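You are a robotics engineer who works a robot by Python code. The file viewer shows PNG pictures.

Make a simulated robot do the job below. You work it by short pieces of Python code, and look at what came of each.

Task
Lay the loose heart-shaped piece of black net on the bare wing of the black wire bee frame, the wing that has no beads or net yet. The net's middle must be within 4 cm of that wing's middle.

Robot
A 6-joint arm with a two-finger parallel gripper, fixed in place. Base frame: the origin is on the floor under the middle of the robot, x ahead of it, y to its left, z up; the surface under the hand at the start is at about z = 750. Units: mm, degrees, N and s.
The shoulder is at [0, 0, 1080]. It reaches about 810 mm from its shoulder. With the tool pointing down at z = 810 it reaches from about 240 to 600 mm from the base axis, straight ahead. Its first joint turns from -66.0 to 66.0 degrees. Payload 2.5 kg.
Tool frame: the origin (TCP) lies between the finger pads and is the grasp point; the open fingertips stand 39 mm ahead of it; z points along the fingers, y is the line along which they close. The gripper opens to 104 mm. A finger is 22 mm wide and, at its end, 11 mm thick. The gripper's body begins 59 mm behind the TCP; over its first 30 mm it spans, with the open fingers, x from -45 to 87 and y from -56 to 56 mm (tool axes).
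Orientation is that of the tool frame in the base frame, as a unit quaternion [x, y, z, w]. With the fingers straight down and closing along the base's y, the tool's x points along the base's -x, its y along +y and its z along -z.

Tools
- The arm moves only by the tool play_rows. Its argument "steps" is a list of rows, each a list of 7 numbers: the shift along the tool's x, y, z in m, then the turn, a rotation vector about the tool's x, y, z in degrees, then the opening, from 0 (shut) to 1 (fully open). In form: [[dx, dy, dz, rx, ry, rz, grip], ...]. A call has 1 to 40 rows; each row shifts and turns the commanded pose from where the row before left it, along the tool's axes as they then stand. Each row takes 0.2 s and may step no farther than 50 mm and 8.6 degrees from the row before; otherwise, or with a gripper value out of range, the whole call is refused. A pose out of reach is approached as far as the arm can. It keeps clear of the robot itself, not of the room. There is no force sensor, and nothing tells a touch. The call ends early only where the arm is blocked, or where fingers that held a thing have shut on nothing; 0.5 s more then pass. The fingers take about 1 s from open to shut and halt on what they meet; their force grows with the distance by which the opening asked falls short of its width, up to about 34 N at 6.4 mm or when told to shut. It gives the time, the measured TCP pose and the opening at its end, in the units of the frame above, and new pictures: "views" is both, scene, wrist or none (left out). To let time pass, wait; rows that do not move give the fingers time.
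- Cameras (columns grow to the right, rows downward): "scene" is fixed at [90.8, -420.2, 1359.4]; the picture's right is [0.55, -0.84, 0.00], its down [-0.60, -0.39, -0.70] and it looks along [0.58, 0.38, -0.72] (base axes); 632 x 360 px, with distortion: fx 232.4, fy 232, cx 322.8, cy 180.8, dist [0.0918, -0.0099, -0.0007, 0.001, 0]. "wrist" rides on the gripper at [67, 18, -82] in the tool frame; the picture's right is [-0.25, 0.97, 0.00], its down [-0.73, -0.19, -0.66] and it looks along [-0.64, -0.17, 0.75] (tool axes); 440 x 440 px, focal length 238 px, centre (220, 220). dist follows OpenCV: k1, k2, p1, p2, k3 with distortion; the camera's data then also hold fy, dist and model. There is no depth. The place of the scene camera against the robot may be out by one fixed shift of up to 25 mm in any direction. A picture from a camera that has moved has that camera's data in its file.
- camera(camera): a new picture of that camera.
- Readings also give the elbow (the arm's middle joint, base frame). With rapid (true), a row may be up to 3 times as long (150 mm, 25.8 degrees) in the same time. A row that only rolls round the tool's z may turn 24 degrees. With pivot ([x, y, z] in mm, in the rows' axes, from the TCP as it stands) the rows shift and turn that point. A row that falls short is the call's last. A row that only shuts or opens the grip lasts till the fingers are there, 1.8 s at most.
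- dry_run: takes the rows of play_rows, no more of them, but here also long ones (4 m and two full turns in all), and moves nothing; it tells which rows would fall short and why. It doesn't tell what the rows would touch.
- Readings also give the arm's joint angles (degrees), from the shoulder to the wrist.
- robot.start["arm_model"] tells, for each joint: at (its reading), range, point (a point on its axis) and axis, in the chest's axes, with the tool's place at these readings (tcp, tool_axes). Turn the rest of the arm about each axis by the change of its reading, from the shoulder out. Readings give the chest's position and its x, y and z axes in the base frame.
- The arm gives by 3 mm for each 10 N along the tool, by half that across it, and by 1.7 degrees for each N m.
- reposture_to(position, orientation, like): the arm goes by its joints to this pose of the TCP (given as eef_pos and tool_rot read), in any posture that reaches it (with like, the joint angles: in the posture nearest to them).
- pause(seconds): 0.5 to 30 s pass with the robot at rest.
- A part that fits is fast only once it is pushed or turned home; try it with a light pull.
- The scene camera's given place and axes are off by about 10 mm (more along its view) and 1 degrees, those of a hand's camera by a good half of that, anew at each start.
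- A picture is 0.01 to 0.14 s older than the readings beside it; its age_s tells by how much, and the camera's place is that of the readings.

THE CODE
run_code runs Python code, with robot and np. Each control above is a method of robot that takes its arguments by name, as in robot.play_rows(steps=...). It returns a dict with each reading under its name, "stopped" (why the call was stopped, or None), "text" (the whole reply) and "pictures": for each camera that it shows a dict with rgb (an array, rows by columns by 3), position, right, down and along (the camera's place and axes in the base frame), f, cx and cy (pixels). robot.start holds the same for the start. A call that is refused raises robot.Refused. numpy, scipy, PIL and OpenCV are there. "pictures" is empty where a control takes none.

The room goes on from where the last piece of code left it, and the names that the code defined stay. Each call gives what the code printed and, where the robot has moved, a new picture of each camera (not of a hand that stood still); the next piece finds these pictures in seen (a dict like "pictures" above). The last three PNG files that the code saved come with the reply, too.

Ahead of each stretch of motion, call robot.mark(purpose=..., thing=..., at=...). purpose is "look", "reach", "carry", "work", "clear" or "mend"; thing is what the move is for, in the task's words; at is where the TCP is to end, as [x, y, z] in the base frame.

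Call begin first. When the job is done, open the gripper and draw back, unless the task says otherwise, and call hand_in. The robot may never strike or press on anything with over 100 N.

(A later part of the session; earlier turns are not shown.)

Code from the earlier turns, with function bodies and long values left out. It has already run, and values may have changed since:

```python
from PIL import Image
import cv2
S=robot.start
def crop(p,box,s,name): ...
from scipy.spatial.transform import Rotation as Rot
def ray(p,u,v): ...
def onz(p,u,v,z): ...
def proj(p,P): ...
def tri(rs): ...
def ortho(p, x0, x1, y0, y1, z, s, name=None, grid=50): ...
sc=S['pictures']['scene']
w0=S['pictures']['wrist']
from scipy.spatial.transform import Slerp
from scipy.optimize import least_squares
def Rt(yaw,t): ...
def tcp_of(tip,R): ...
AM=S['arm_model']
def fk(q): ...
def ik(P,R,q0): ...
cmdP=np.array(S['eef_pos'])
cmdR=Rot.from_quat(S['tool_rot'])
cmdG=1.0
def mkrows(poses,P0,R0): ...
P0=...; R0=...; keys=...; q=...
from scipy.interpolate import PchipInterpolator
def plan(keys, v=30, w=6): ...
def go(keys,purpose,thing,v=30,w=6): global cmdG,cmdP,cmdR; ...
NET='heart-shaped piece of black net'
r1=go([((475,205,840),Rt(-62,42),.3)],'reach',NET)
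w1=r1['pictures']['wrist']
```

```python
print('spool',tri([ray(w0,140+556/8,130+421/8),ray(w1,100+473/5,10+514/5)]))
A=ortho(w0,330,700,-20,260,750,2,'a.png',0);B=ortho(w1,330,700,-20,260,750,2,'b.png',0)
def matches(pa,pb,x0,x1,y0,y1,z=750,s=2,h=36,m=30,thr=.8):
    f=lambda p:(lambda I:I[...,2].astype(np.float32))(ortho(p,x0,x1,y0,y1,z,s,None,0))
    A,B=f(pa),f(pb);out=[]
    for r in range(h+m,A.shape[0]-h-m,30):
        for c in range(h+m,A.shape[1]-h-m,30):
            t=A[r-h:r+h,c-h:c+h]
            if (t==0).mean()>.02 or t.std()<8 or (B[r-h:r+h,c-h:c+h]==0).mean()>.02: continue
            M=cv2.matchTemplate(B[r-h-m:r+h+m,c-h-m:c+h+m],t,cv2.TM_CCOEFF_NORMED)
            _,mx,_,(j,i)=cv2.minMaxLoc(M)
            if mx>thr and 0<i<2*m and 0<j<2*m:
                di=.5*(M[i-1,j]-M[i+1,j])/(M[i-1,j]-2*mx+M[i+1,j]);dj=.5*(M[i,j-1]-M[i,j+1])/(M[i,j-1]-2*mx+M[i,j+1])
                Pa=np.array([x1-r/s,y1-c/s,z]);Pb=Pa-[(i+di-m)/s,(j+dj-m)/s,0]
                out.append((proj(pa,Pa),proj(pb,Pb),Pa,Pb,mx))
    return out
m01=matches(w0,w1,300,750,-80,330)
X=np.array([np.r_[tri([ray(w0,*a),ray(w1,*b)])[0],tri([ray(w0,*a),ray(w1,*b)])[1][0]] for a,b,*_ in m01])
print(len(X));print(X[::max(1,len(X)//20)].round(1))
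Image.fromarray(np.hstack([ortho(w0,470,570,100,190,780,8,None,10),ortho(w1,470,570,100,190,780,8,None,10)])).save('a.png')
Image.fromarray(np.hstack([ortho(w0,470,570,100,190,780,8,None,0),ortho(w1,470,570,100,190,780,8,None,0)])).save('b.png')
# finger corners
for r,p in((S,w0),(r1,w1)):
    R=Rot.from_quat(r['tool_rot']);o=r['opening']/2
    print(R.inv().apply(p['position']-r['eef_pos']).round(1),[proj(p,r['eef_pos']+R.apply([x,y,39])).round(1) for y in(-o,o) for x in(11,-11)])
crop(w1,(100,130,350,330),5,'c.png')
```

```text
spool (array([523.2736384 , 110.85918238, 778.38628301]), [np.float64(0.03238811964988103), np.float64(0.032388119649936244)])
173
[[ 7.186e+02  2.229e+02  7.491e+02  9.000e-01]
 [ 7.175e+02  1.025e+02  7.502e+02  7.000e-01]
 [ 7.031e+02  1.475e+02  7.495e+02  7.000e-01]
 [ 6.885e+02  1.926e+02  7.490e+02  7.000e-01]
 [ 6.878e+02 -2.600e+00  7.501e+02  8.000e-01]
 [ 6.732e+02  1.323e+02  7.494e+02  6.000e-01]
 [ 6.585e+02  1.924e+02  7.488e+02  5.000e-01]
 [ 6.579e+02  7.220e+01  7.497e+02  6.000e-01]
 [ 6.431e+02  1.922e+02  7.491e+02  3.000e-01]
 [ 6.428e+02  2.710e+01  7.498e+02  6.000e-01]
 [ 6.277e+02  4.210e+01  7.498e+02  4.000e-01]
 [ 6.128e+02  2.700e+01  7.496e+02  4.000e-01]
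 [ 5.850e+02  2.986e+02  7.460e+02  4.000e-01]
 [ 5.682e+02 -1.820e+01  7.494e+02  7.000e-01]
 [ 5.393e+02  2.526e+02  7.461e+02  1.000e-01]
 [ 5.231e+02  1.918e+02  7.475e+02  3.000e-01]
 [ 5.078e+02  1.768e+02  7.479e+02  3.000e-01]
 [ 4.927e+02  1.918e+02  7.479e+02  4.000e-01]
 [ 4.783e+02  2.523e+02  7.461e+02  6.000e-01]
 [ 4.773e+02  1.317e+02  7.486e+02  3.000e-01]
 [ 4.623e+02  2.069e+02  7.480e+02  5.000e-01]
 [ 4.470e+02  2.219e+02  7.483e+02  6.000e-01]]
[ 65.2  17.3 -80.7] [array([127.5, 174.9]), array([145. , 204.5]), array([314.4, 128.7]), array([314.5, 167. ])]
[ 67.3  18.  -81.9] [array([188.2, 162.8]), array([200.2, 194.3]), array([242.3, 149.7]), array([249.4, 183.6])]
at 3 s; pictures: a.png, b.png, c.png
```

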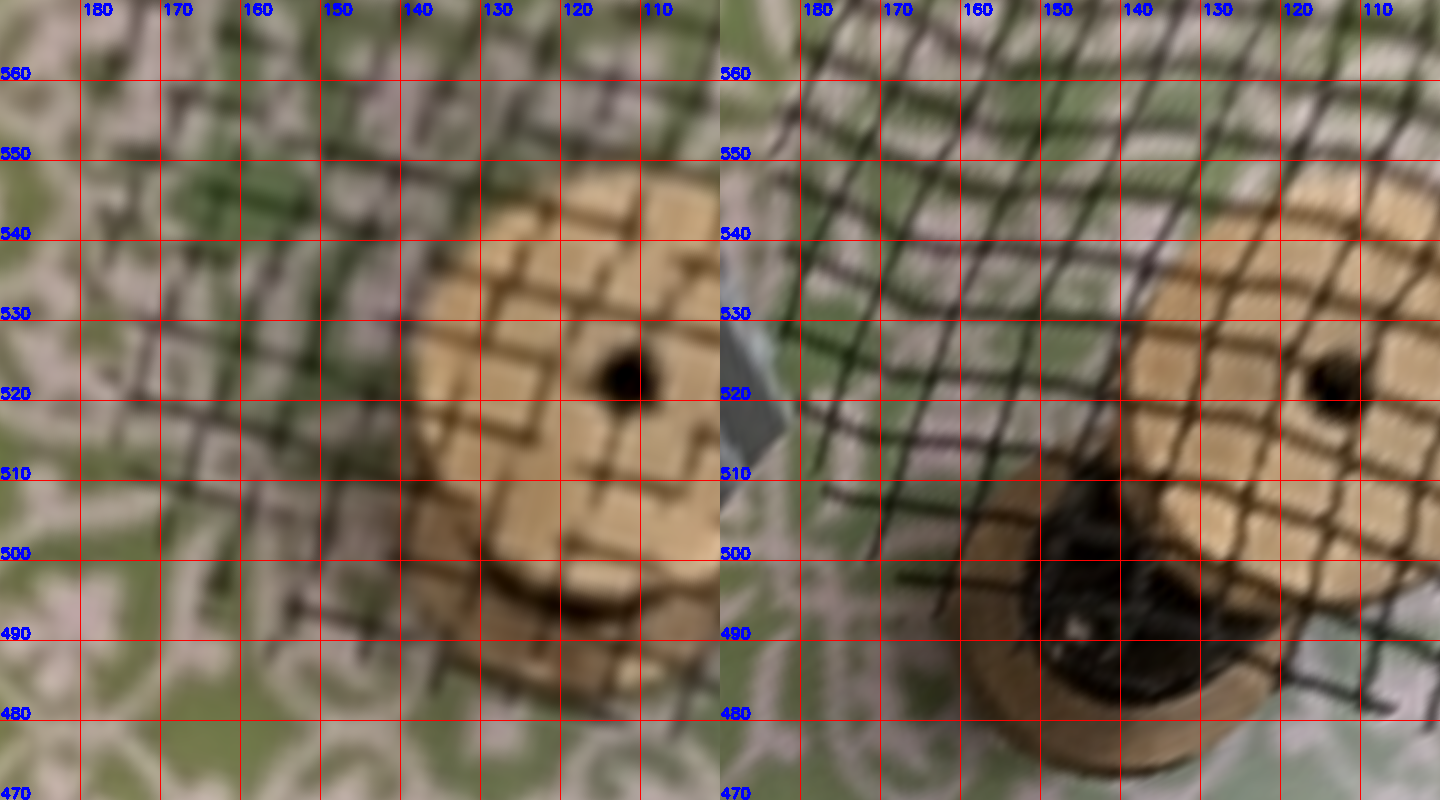

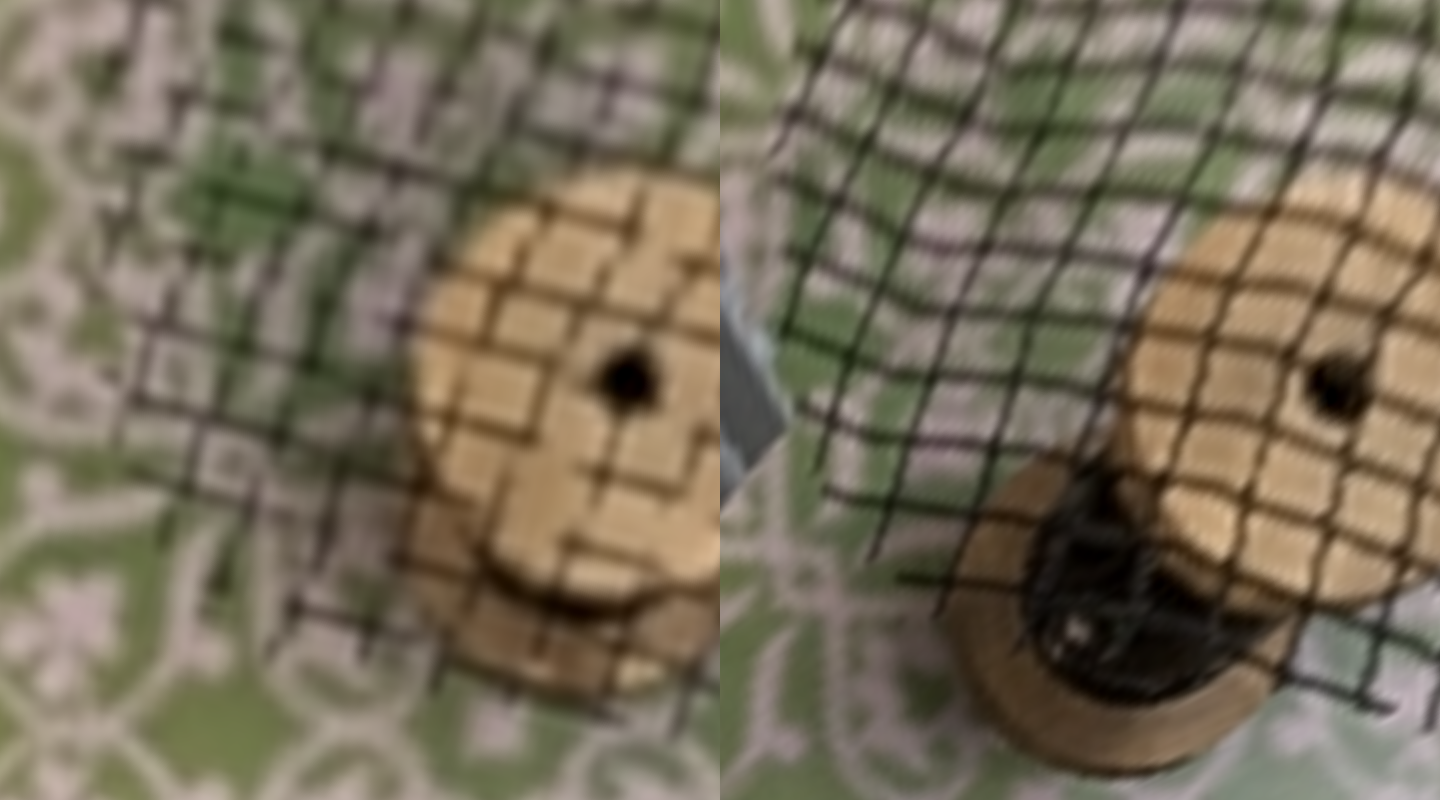

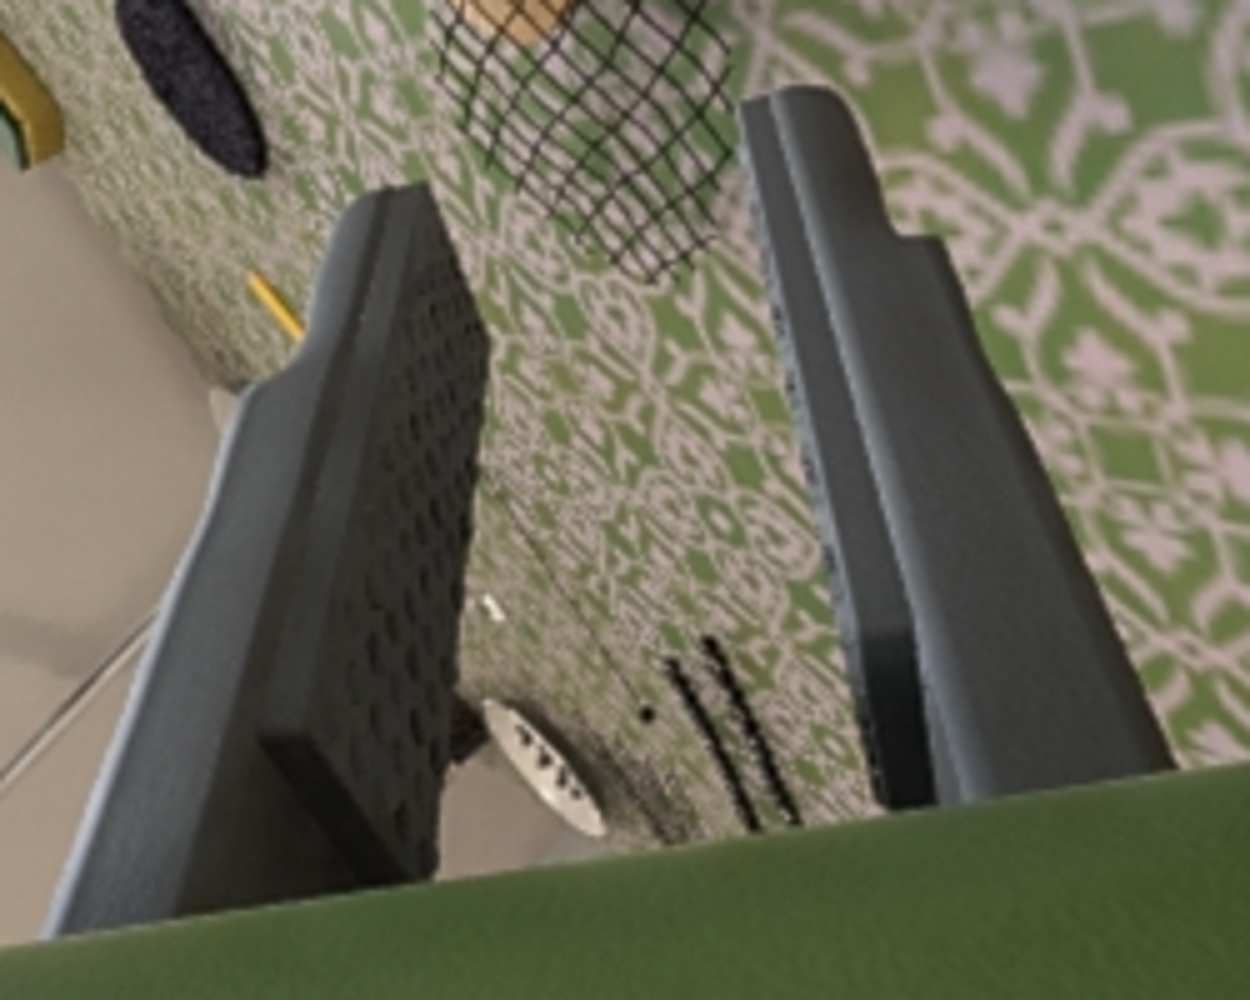

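```python
def corr(p,x):
    M=np.stack([p['right'],p['down'],p['along']],1);M2=M@Rot.from_rotvec(np.radians(x[3:6])).as_matrix()
    q=dict(p);q['position']=p['position']+M@x[:3];q['right'],q['down'],q['along']=M2.T;return q
R1=Rot.from_quat(r1['tool_rot'])
ct={'position':R1.inv().apply(w1['position']-r1['eef_pos']),'right':R1.inv().apply(w1['right']),'down':R1.inv().apply(w1['down']),'along':R1.inv().apply(w1['along']),'f':w1['f'],'cx':220,'cy':220}
fo=[((1,-51.85),(387/3,60+333/3)),((-1,-51.85),(435/3,60+414/3)),((1,51.85),(944/3,60+187/3)),((-1,51.85),(943/3,60+298/3)),((1,-15.35),(100+428/5,130+182/5)),((-1,-15.35),(100+490/5,130+340/5)),((1,15.35),(100+737/5,130+103/5))]
sets=[(w0,w1,m01)]
def res(x):
    o=[]
    for pa,pb,m in sets:
        a,b=corr(pa,x),corr(pb,x)
        for u,v,*_ in m[::3]: o+=list((onz(a,*u,x[6])-onz(b,*v,x[6]))[:2]/3)
    c=corr(ct,x)
    for (sx,y),uv in fo: o+=list(proj(c,[sx*x[7],y+np.sign(y)*x[8],x[9]])-uv)
    return np.r_[o,x[:3]/4,x[3:6]/.5,(x[7]-11)/1,x[8]/1,(x[9]-39)/.7]
sol=least_squares(res,[0,0,0,0,0,0,750,11,0,39],loss='soft_l1');xc=sol.x;print(xc.round(2),sol.fun[-23:].round(1))
a,b=corr(w0,xc),corr(w1,xc)
def tp(P,Q): 
    X,e=tri([ray(a,*proj(w0,[*P,780])),ray(b,*proj(w1,[*Q,780]))]);print(X.round(1),round(e[0],1))
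for (c0,r0),(c1,r1_) in[((120,440),(815,470)),((162,545),(872,560)),((215,598),(940,612)),((190,487),(893,503)),((135,400),(830,420)),((150,322),(852,358)),((282,435),(995,445)),((630,382),(1338,385))]:
    tp((570-r0/8,190-c0/8),(570-r1_/8,190-(c1-720)/8))
Image.fromarray(np.hstack([ortho(a,460,610,10,130,768,6,None,0),ortho(b,460,610,10,130,768,6,None,0)])).save('a.png')
# table edge
for uv in[(351,0),(365,75),(378,150),(391,220)]: print('edge',onz(b,*uv,xc[6]).round(0))
for uv in[(104,0),(200,66),(300,130)]: print('edge0',onz(a,*uv,xc[6]).round(0))
crop(w1,(300,0,440,280),4,'b.png')
crop(seen['scene'],(60,30,300,190),5,'c.png')
```

```text
[-1.8400e+00  6.5200e+00 -1.9200e+00  8.9000e-01  5.2000e-01  2.7000e-01
  7.5018e+02  1.0220e+01  1.9600e+00  3.9350e+01] [ -0.1   1.4  -0.7   1.5   0.1   3.6   0.5   1.4   1.2  -8.5  -0.2 -10.7
  -1.   -7.6  -0.5   1.6  -0.5   1.8   1.    0.5  -0.8   2.    0.5]
[517.3 177.3 776.5] 0.1
[502.4 172.1 779.7] 0.1
[494.  165.3 782.1] 0.6
[510.4 168.6 778.7] 0.1
[522.4 175.7 777.2] 0.3
[531.2 173.3 777.4] 0.6
[515.7 157.1 780.5] 0.0
[522.6 113.5 780.2] 0.3
edge [417. 203. 750.]
edge [443. 230. 750.]
edge [476. 263. 750.]
edge [517. 304. 750.]
edge0 [266.  57. 750.]
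edge0 [359. 147. 750.]
edge0 [483. 276. 750.]
at 3 s; pictures: a.png, b.png, c.png
```

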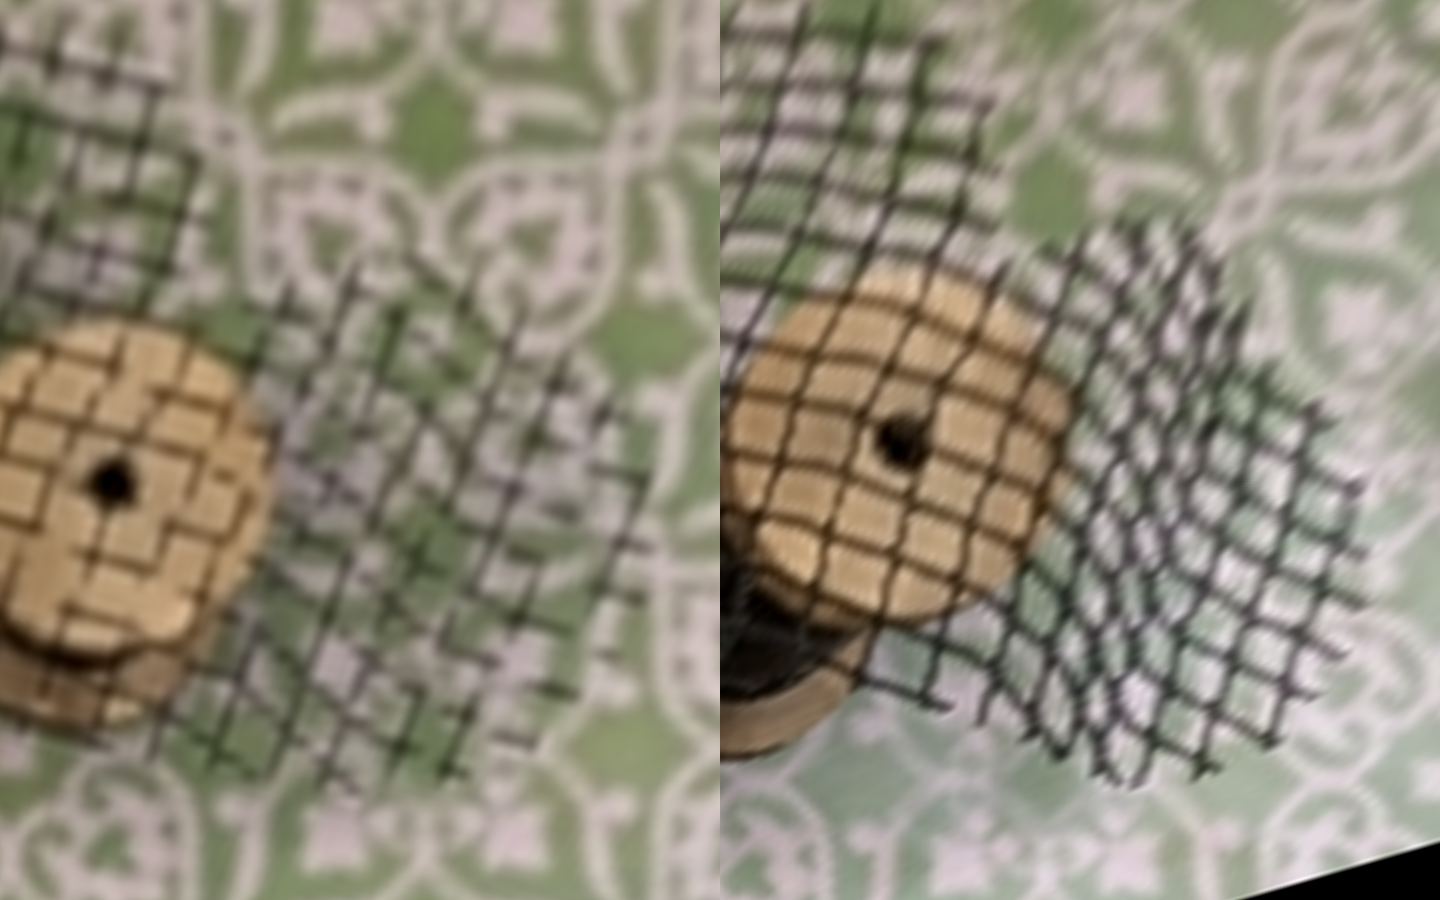

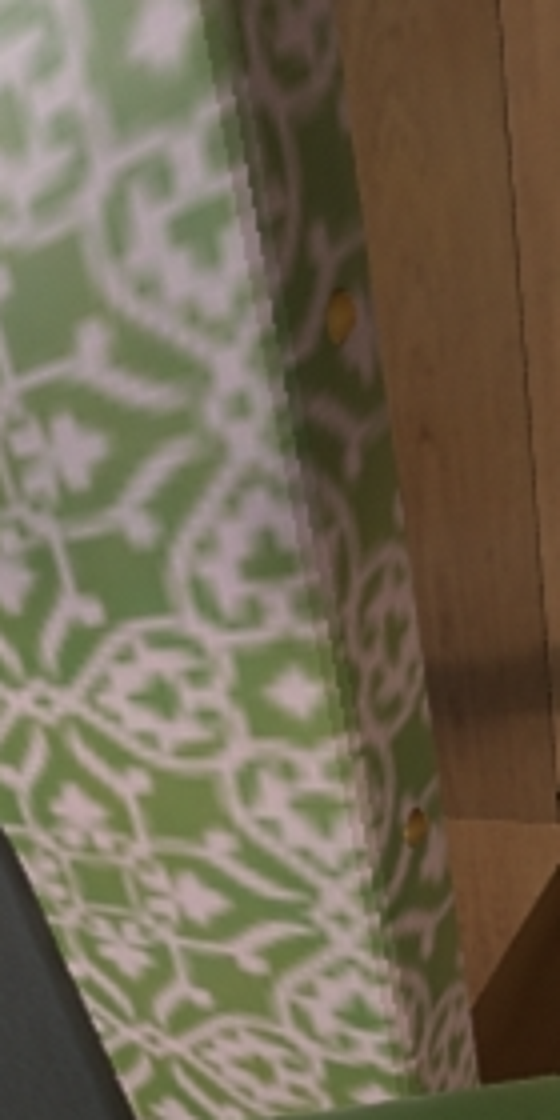

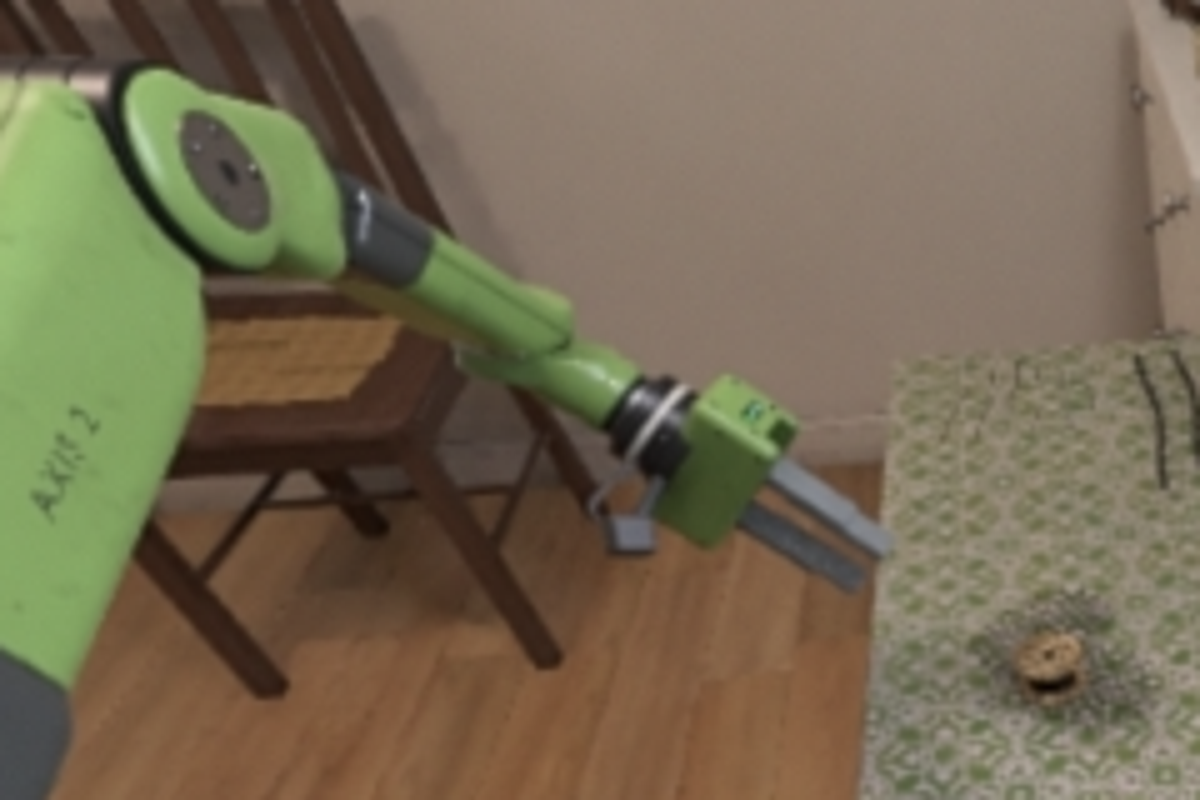

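```python
# (sx, y, rear?, set), pixel
fo=[((1,-51.85,0,0),(387/3,60+333/3)),((-1,-51.85,0,0),(435/3,60+414/3)),((1,51.85,0,0),(944/3,60+187/3)),((-1,51.85,0,0),(943/3,60+298/3)),
((1,-51.85,1,0),(355/5,60+1005/5)),((-1,-51.85,1,0),(530/5,60+1162/5)),((1,51.85,1,0),(1168/3,60+418/3)),((-1,51.85,1,0),(1135/3,60+562/3)),
((1,-15.35,0,1),(100+428/5,130+182/5)),((-1,-15.35,0,1),(100+490/5,130+340/5)),((1,15.35,0,1),(100+737/5,130+103/5)),((1,-15.35,1,1),(100+295/5,130+735/5)),((1,15.35,1,1),(100+858/5,130+640/5))]
def res(x):
    o=[]
    for pa,pb,m in sets:
        a,b=corr(pa,x),corr(pb,x)
        for u,v,*_ in m[::3]: o+=list((onz(a,*u,x[6])-onz(b,*v,x[6]))[:2]/3)
    c=corr(ct,x)
    for (sx,y,re,k),uv in fo: o+=list(proj(c,[sx*x[7],y+np.sign(y)*x[8],x[9]-re*x[10]-k*x[11]])-uv)
    return np.r_[o,x[:3]/4,x[3:6]/.5,(x[7]-11)/1,x[8]/1,(x[9]-39)/.7]
sol=least_squares(res,[0,0,0,0,0,0,750,11,0,39,50,10],loss='soft_l1');xc=sol.x
np.set_printoptions(suppress=True)
print(xc.round(2),sol.fun[-35:].round(1))
a,b=corr(w0,xc),corr(w1,xc)
for (c0,r0),(c1,r1_) in[((120,440),(815,470)),((162,545),(872,560)),((215,598),(940,612)),((190,487),(893,503)),((135,400),(830,420)),((150,322),(852,358)),((282,435),(995,445)),((630,382),(1338,385))]:
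    tp((570-r0/8,190-c0/8),(570-r1_/8,190-(c1-720)/8))
print('lobes')
for (c0,r0),(c1,r1_) in[((820,503),(745,540)),((692,697),(650,710)),((510,257),(490,268)),((405,218),(415,248))]:
    tp((650-r0/4,230-c0/4),(650-r1_/4,230-c1/4))
```

```text
[ -2.02   7.42   1.13   0.9    0.66   0.25 749.7   10.53   0.87  39.02
  68.73  13.99] [-1.1 -2.  -0.9 -0.1  0.2 -0.3  0.5 -0.3  1.9 -0.1 -0.8  0.5 -0.3  0.4
 -1.2  0.5 -0.8 -0.5 -0.5  0.6 -0.1  0.   1.2  0.   0.4 -0.  -0.5  1.9
  0.3  1.8  1.3  0.5 -0.5  0.9  0. ]
[519.4 177.6 776.3] 0.1
[504.6 172.3 779.4] 0.2
[496.3 165.5 781.8] 0.3
[512.5 168.9 778.4] 0.3
[524.4 176.  777. ] 0.6
[533.3 173.6 777.1] 0.4
[517.9 157.4 780.2] 0.2
[524.8 114.  779.7] 0.5
lobes
[533.2  21.8 765.9] 0.7
[481.1  56.7 772.3] 0.0
[590.9 105.  775.9] 0.6
[593.1 130.1 781. ] 3.1
at 3 s; pictures: none, as the robot has not moved
```

```python
TIP=23.
def tcp_of(tip,R): return np.array(tip,float)-R.apply([0,0,TIP])
def plan(keys,v=30,w=6):
    T=[cmdP+cmdR.apply([0,0,TIP])]+[np.array(k[0],float) for k in keys]
    Rs=[cmdR]+[k[1] for k in keys];G=[cmdG]+[k[2] for k in keys]
    d=[max(np.linalg.norm(T[i+1]-T[i])/(keys[i][3] if len(keys[i])>3 else v),np.degrees((Rs[i].inv()*Rs[i+1]).magnitude())/w,.5) for i in range(len(keys))]
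    u=np.r_[0,np.cumsum(d)];n=int(np.ceil(u[-1]))+2
    sp=np.minimum(np.minimum(np.arange(n)+1,n-np.arange(n)),3.);us=np.clip(np.cumsum(sp)/sp.sum()*u[-1],0,u[-1])
    pi=PchipInterpolator(u,T);sl=Slerp(u,Rot.concatenate(Rs))
    return [(tcp_of(pi(s),sl(s)),sl(s),np.interp(s,u,G)) for s in us]
def play(ps,purpose,thing):
    global cmdP,cmdR,cmdG
    rows=mkrows(ps,cmdP,cmdR)
    t=robot.dry_run(steps=rows)['text']
    if 'every row' not in t: print(t);return None
    robot.mark(purpose=purpose,thing=thing,at=[round(float(x),1) for x in ps[-1][0]])
    r=robot.play_rows(steps=rows,views='both')
    cmdP,cmdR,cmdG=ps[-1]
    Rm=Rot.from_quat(r['tool_rot'])
    print(r['text']);print('cmd',cmdP.round(1),'tip',(r['eef_pos']+Rm.apply([0,0,TIP])).round(1),'rot err',np.degrees((Rm*cmdR.inv()).as_rotvec()).round(2))
    return r
def go(keys,purpose,thing,v=30,w=6): return play(plan(keys,v,w),purpose,thing)
h=np.array([np.cos(np.radians(-62)),np.sin(np.radians(-62)),0]);left=np.array([-h[1],h[0],0])
G=np.array([524.5,114,777])-34*h+4*left
print(G)
r2=go([(G-42*h+[0,0,3],Rt(-62,25),.22)],'reach',NET,v=18,w=5)
w2=r2['pictures']['wrist']
crop(w2,(120,40,320,250),5,'a.png')
crop(r2['pictures']['scene'],(180,100,300,200),8,'b.png')
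```

```text
[512.06975724 145.89810441 777.        ]
t: 5.0
eef_pos: [483.8, 200.0, 790.0]
tool_rot: [-0.203, 0.82, -0.52, 0.126]
opening: 22.9
joint angles: [-42.9, 90.6, 0.0, 44.1, -92.1, 99.1, 15.7]
elbow: [241.9, 222.7, 1047.1]
joints allow a turn about the tool's z of: [150.0, -180.0]
chest position: [-0.1, 0.7, 1079.9]
chest axes: [[1.0, 0.0, 0.0], [0.0, 1.0, 0.0], [0.0, 0.0, 1.0]]
cmd [482.6 201.4 789.7] tip [493.4 181.6 780.2] rot err [ 0.15  0.37 -0.35]
at 5 s; pictures: scene, wrist, a.png, b.png
```

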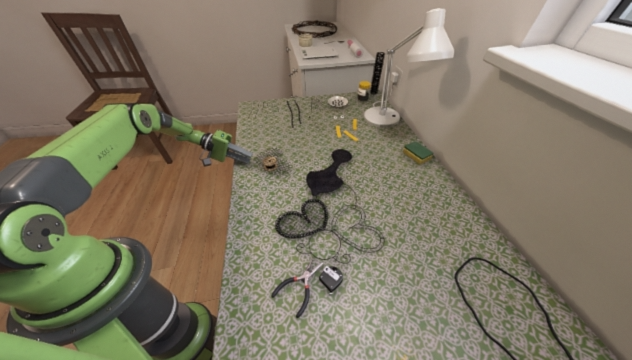

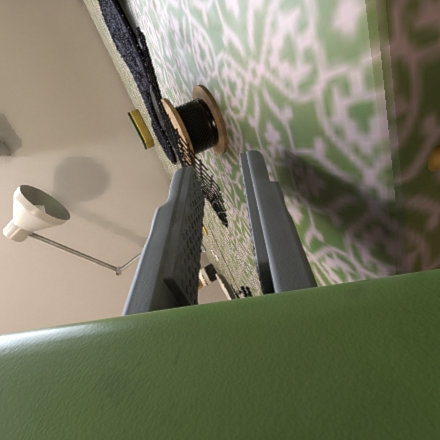

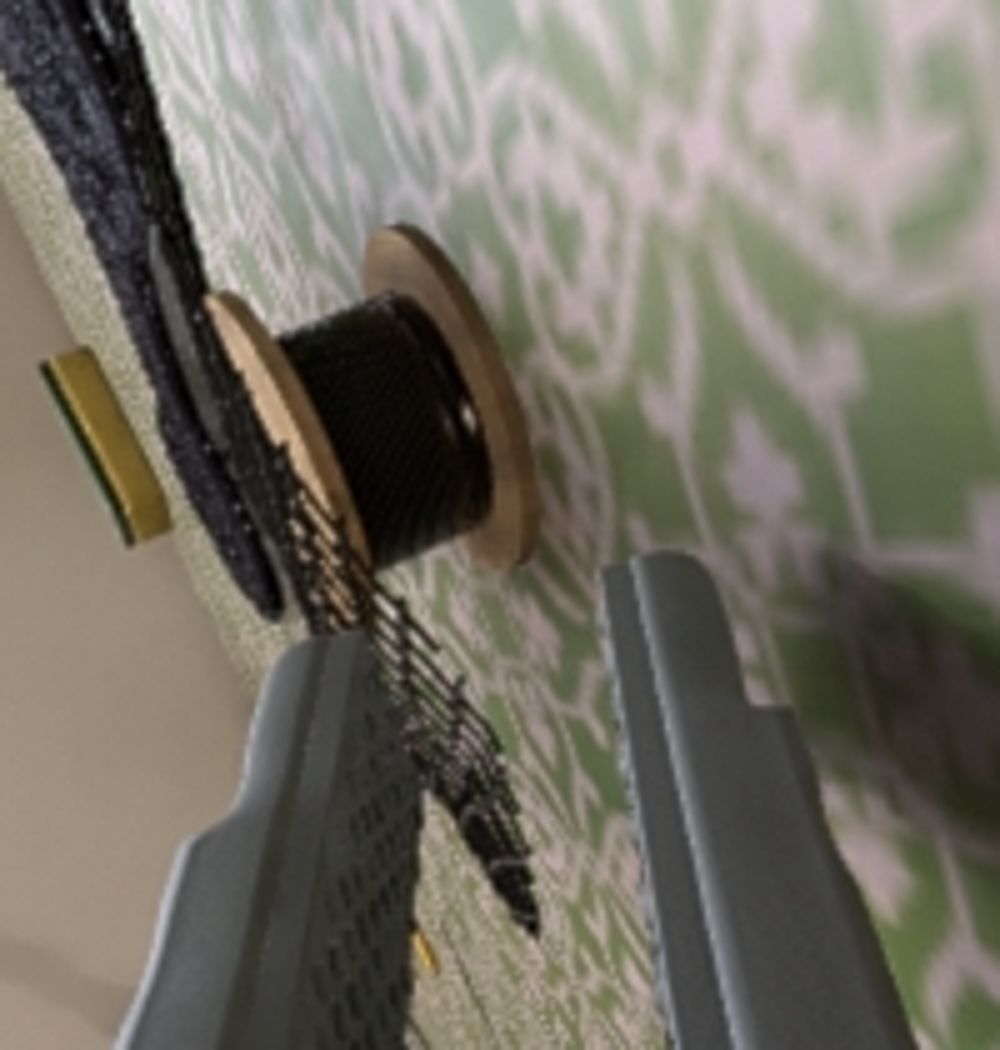

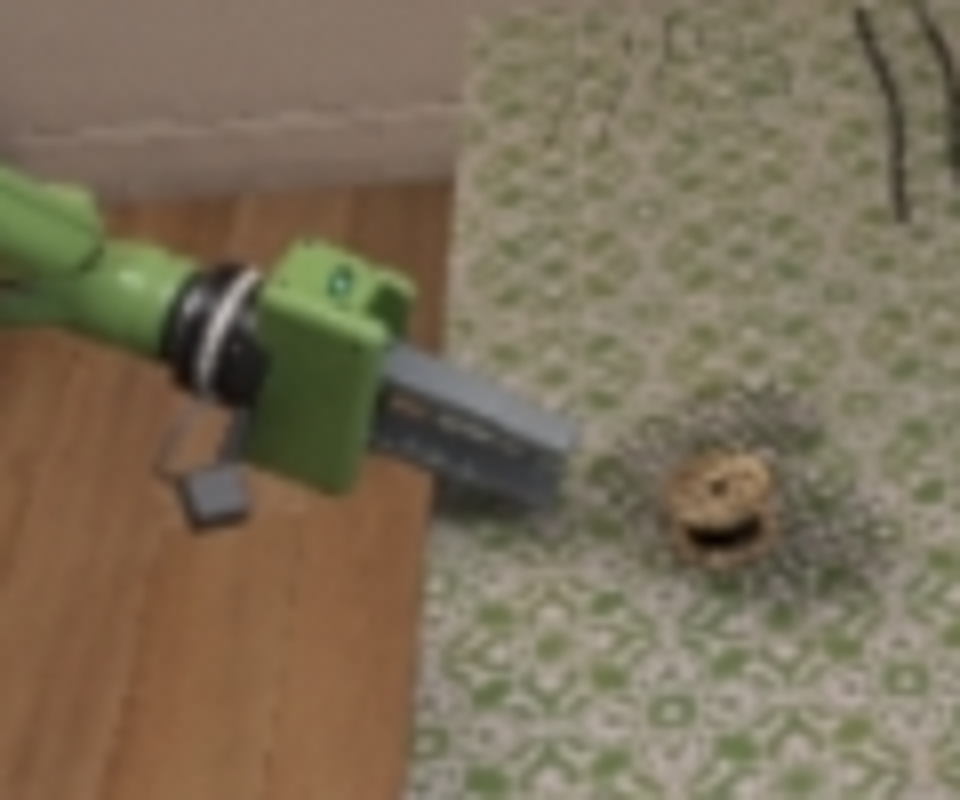

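```python
c2=corr(w2,xc)
E=np.array([[519.4,177.6,776.3],[504.6,172.3,779.4],[496.3,165.5,781.8],[512.5,168.9,778.4],[524.4,176,777],[533.3,173.6,777.1]])
def overlay(p,box,s,pts,name):
    im=np.array(Image.fromarray(np.asarray(p['rgb']).astype(np.uint8)).crop(box).resize(((box[2]-box[0])*s,(box[3]-box[1])*s),Image.BICUBIC))
    for P,col in pts:
        for uv in np.atleast_2d(proj(p,P)): cv2.circle(im,tuple(int(x) for x in (uv-box[:2])*s),3,col,-1)
    Image.fromarray(im).save(name)
R2=Rot.from_quat(r2['tool_rot'])
F=np.array([r2['eef_pos']+R2.apply([x,y,23.5]) for x in(-10.5,10.5) for y in(-12.3,12.3)]);print(F.round(1))
th=np.linspace(0,2*np.pi,30)
circ=lambda z:np.c_[524.8+26*np.cos(th),114+26*np.sin(th),z+0*th]
overlay(c2,(140,70,270,230),7,[(E,(255,0,0)),(F,(0,255,255)),(circ(779.7),(255,255,0)),(circ(750),(0,0,255))],'a.png')
```

```text
[[505.4 181.4 791. ]
 [500.4 190.7 768.8]
 [486.8 171.7 791.1]
 [481.8 180.9 768.9]]
at 5 s; pictures: a.png
```

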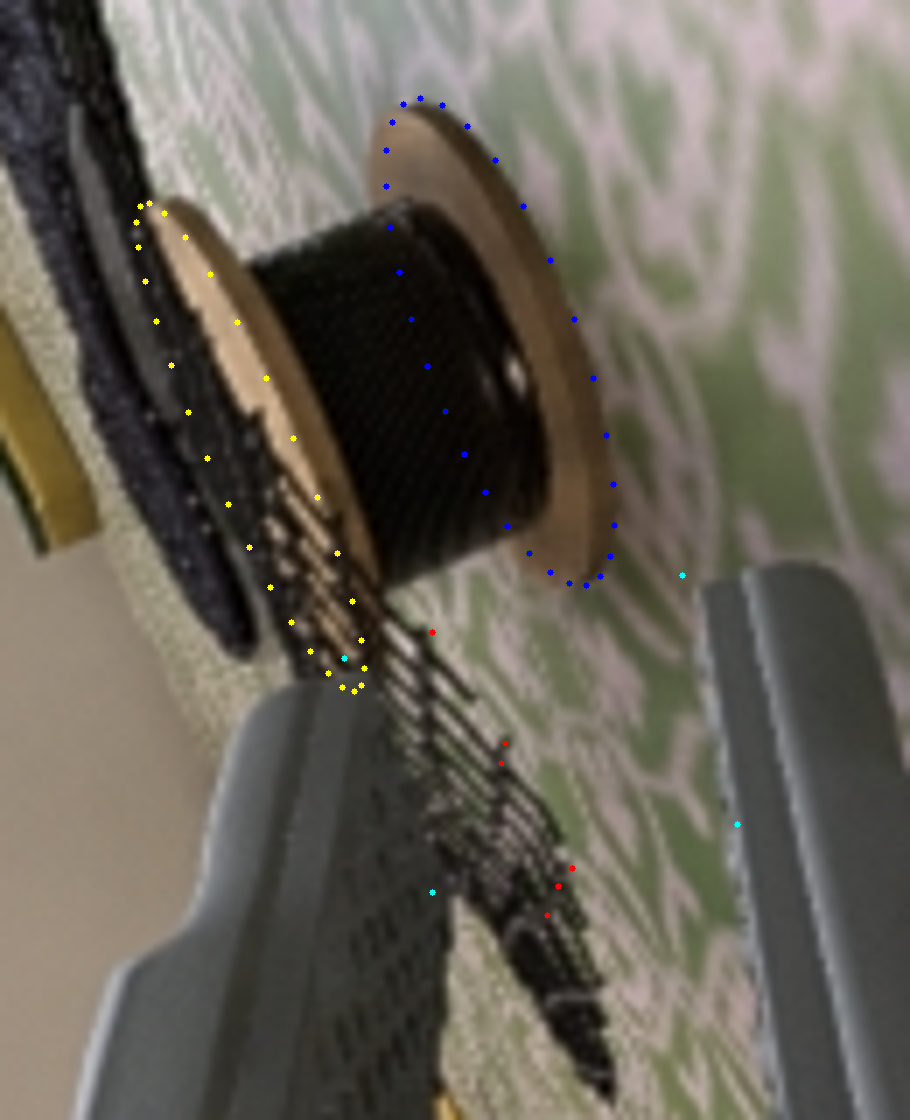

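```python
cc=corr(ct,xc)
def onx(u,v,x=10.5):
    o,d=ray(cc,u,v);return o+d*(x-o[0])/d[0]
print(onx(120+601/5,40+569/5),onx(120+364/5,40+629/5))
print(onx(100+737/5,130+103/5),onx(100+428/5,130+182/5))
print(R2.inv().apply(w2['position']-r2['eef_pos']))
def toolpose(p):
    M=np.stack([p['right'],p['down'],p['along']],1)@np.stack([ct['right'],ct['down'],ct['along']],1).T
    R=Rot.from_matrix(M);return p['position']-R.apply([67,18,-82]),R
print(toolpose(w2)[0],r2['eef_pos'],cmdP, fk(r2['joint angles'])[0])
```

```text
[10.5        12.54007006 23.52204645] [ 10.5        -11.77020512  22.96109817]
[10.5        16.26417629 25.1110914 ] [ 10.5        -15.73262006  24.2528276 ]
[ 66.44462663  18.73104647 -81.04288673]
[484.75954155 200.24302522 788.9956853 ] [483.8, 200.0, 790.0] [482.56577974 201.38701572 789.72022002] [483.84555977 201.14845497 789.75648046]
at 5 s; pictures: none, as the robot has not moved
```

```python
G=np.array([524.5,114,776.5])-32*h+4*left
r3=go([(G,Rt(-62,24),.22)],'reach',NET,v=14,w=5)
w3=r3['pictures']['wrist']
crop(w3,(120,70,320,280),5,'a.png')
crop(r3['pictures']['scene'],(180,100,300,200),8,'b.png')
```

```text
t: 6.6
eef_pos: [505.1, 162.9, 786.1]
tool_rot: [-0.201, 0.816, -0.527, 0.129]
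opening: 22.9
joint angles: [-38.5, 89.9, 0.0, 48.0, -94.3, 94.6, 19.4]
elbow: [257.5, 203.4, 1054.6]
joints allow a turn about the tool's z of: [150.0, -190.0]
chest position: [-0.1, 0.7, 1079.9]
chest axes: [[1.0, 0.0, 0.0], [0.0, 1.0, 0.0], [0.0, 0.0, 1.0]]
cmd [503.1 162.7 785.9] tip [514.8 144.3 776.6] rot err [ 0.24  0.21 -0.37]
at 7 s; pictures: scene, wrist, a.png, b.png
```

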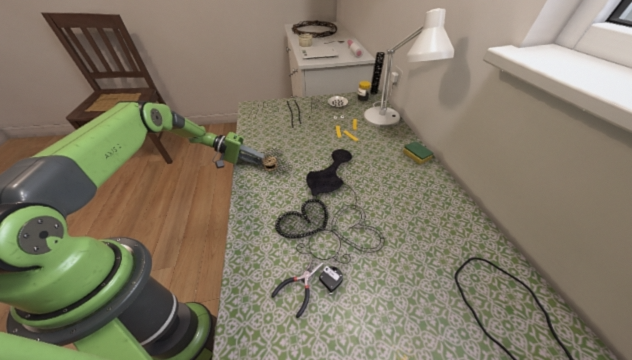

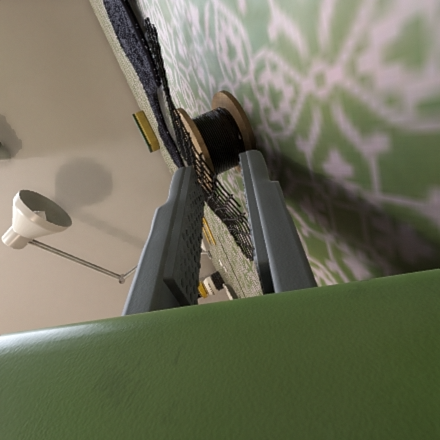

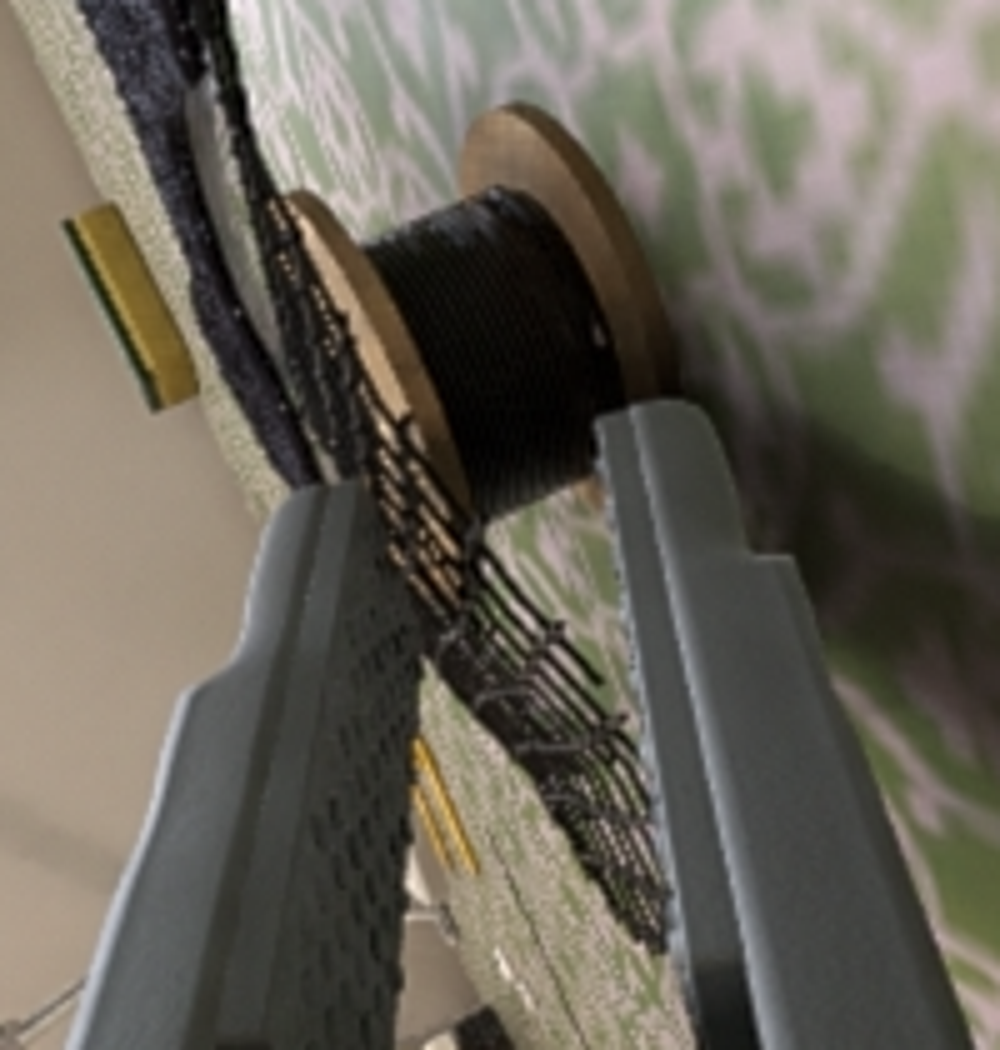

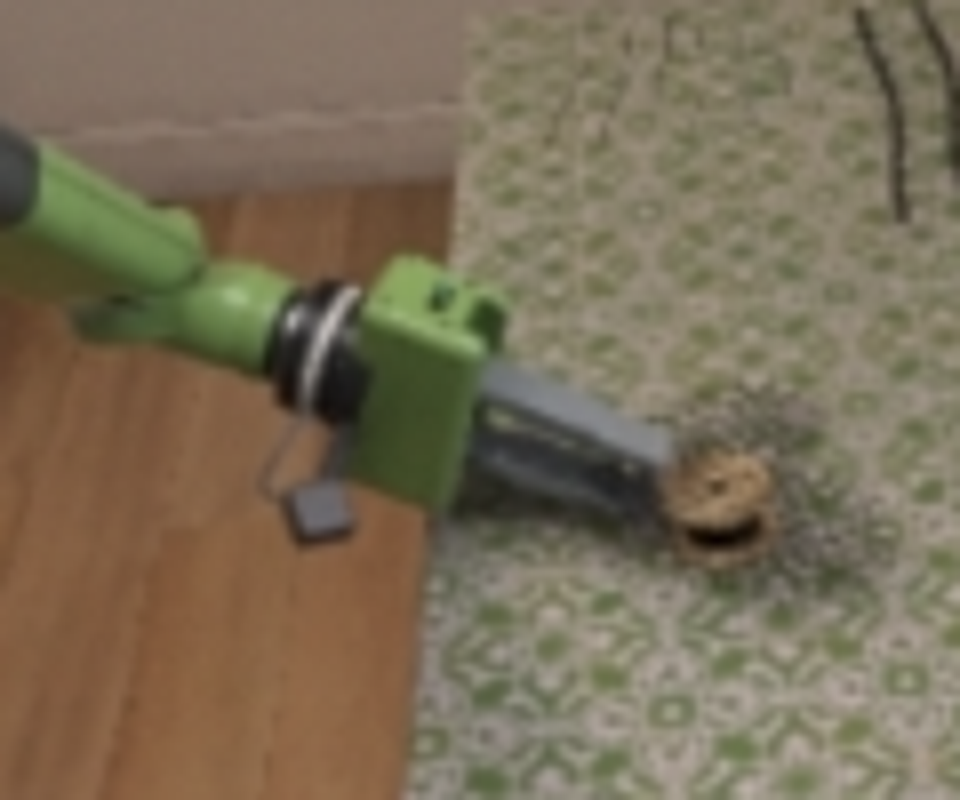

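```python
ps=[]
for s,g in[(.3,.2),(.7,.16),(1,.125),(1,0)]:
    R=Rt(-62,24-9*s);ps.append((tcp_of(G+s*(np.array([0,0,15])+2*h),R),R,g))
r4=play(ps,'reach',NET)
w4=r4['pictures']['wrist']
crop(w4,(100,0,320,300),4,'a.png')
crop(r4['pictures']['scene'],(180,100,300,200),8,'b.png')
```

```text
t: 8.2
eef_pos: [504.4, 161.3, 796.8]
tool_rot: [-0.19, 0.771, -0.59, 0.146]
opening: 1.2
joint angles: [-39.6, 94.6, 0.0, 41.3, -104.4, 105.6, 13.6]
elbow: [253.4, 208.6, 1025.2]
joints allow a turn about the tool's z of: [150.0, -180.0]
chest position: [-0.1, 0.7, 1079.9]
chest axes: [[1.0, 0.0, 0.0], [0.0, 1.0, 0.0], [0.0, 0.0, 1.0]]
cmd [503.5 162.  797.5] tip [514.7 141.7 790.8] rot err [ 0.15  0.02 -0.27]
at 8 s; pictures: scene, wrist, a.png, b.png
```

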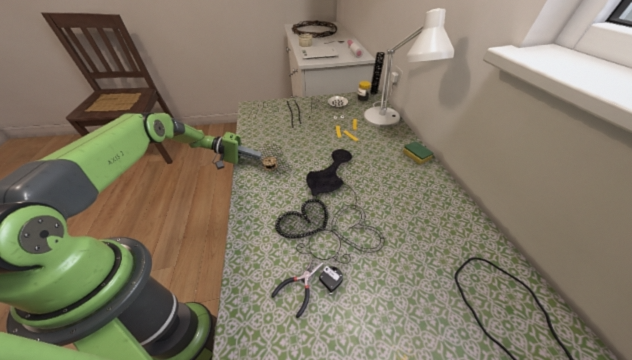

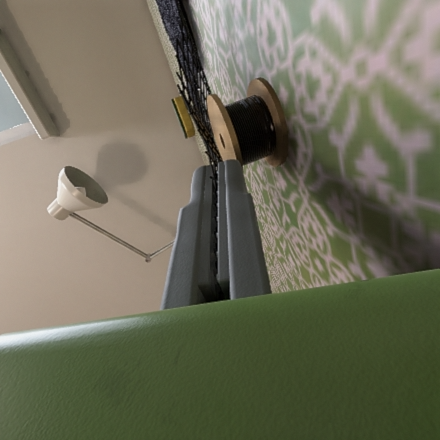

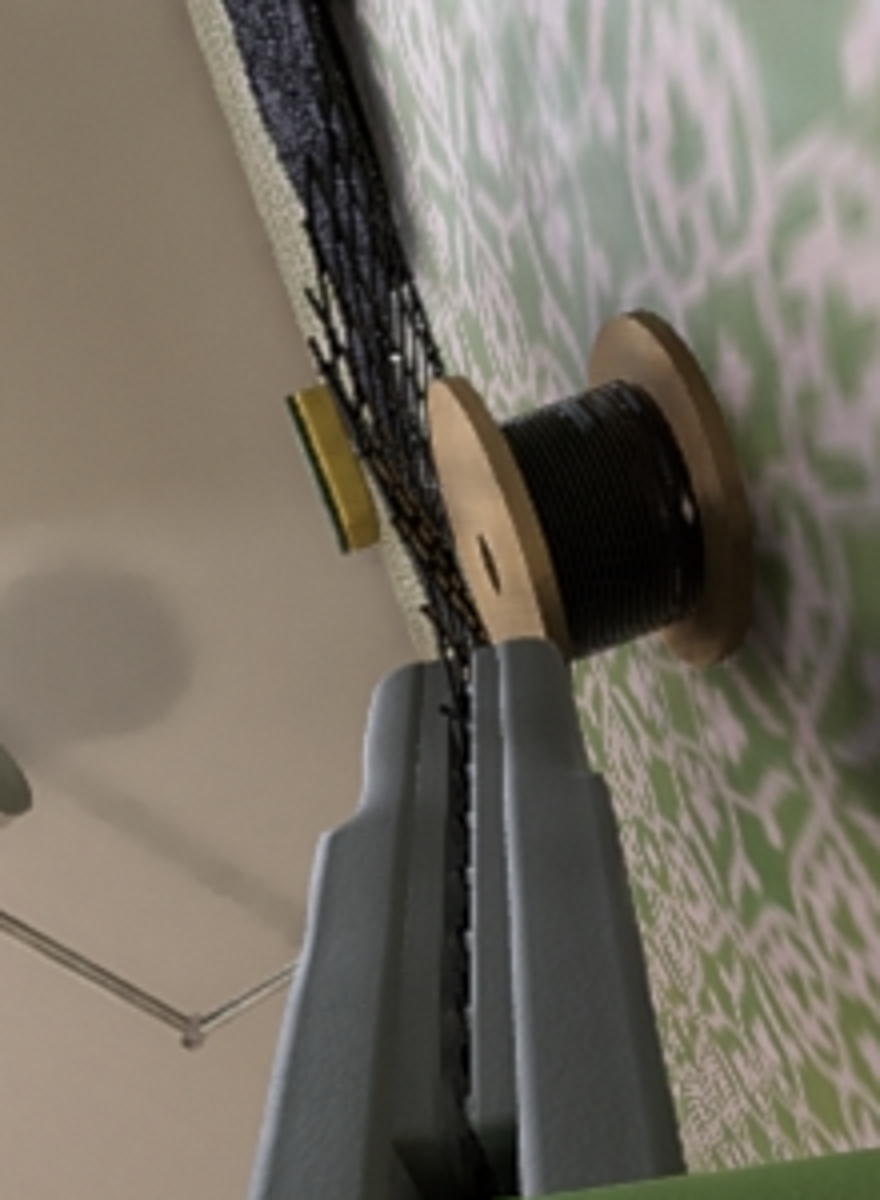

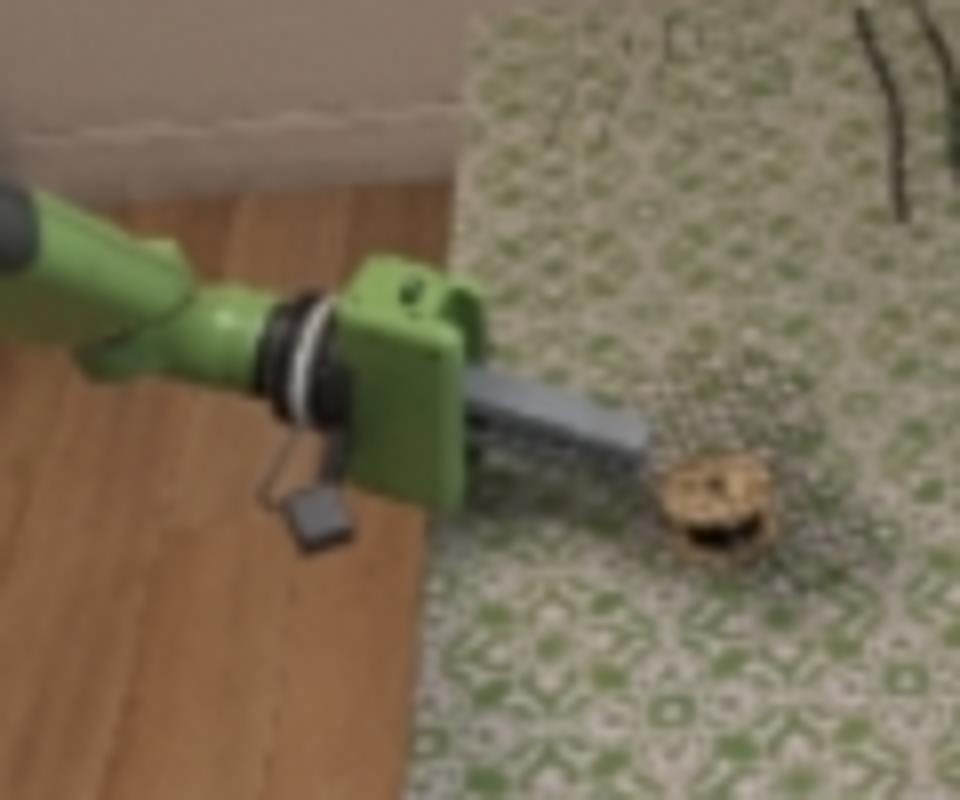

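```python
a=corr(w0,xc)
# coarse shift, then pattern matches
sc0=dict(sc);sc0['position']=sc['position']+[-15,-10,0]
ms=matches(a,sc0,230,800,-340,320,s=2,h=50,m=20,thr=.6)
print(len(ms))
def rs(x):
    c=corr(sc,x);return np.r_[np.concatenate([proj(c,Pa)-v for u,v,Pa,*_ in ms])*2,x[:3]/15,x[3:]/1]
so=least_squares(rs,np.zeros(6),loss='soft_l1');xs=so.x;print(xs.round(2),np.median(np.abs(so.fun)))
scc=corr(sc,xs)
def cen(P):
    m=cv2.moments(np.array(P)[:,:2].astype(np.float32));return np.array([m['m10'],m['m01']])/m['m00'],np.degrees(.5*np.arctan2(2*m['mu11'],m['mu20']-m['mu02'])),m['m00']
no=[(265,620),(225,545),(205,455),(215,360),(265,255),(310,230),(400,215),(480,220),(515,260),(530,310),(520,400),(590,385),(670,360),(735,400),(800,460),(822,510),(810,600),(745,680),(690,700),(610,705),(500,688),(400,668),(295,650)]
NO=np.array([onz(a,*proj(w0,[650-r/4,230-c/4,780]),780 if c<560 else 770) for c,r in no])
wo=[(530,580),(495,500),(483,400),(495,280),(540,220),(600,203),(680,220),(735,280),(745,340),(770,365),(830,343),(900,345),(960,385),(987,460),(970,540),(910,595),(830,612),(700,612),(600,595)]
WO=np.array([onz(scc,*proj(sc,[620-r/3,-50-c/3,750]),752) for c,r in wo])
print('net',cen(NO));print('wing',cen(WO))
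dyaw=cen(WO)[1]-cen(NO)[1];print(dyaw)
im=ortho(scc,280,620,-430,-30,752,3,None,50)
def draw(im,P,x1,y1,s,col): cv2.polylines(im,[np.c_[(y1-P[:,1])*s,(x1-P[:,0])*s].astype(np.int32)],True,col,2)
Rz=Rot.from_euler('z',5,degrees=True);Cn=np.r_[cen(NO)[0],0];Cw=np.r_[cen(WO)[0],0]
draw(im,Rz.apply(NO-Cn)+Cw,620,-30,3,(255,255,0));Image.fromarray(im).save('a.png')
print('tip goal',Rz.apply(G+2*h-Cn)+Cw)
print('closed tip',onx(100+472/4,650/4),onx(100+445/4,660/4))
```

```text
727
[-4.55 10.48 -4.68  0.02 -0.18 -0.1 ] 0.19982863984628807
net (array([532.4867152 , 107.94810044]), np.float64(70.46595041815294), 13517.045489220473)
wing (array([ 458.95104532, -287.63054539]), np.float64(66.20639449553639), 16009.99017615011)
-4.259555922616556
tip goal [ 437.4827754  -254.95909005  776.5       ]
closed tip [10.5         1.31494058 19.94938273] [10.5        -2.06249113 19.02700447]
at 8 s; pictures: a.png
```

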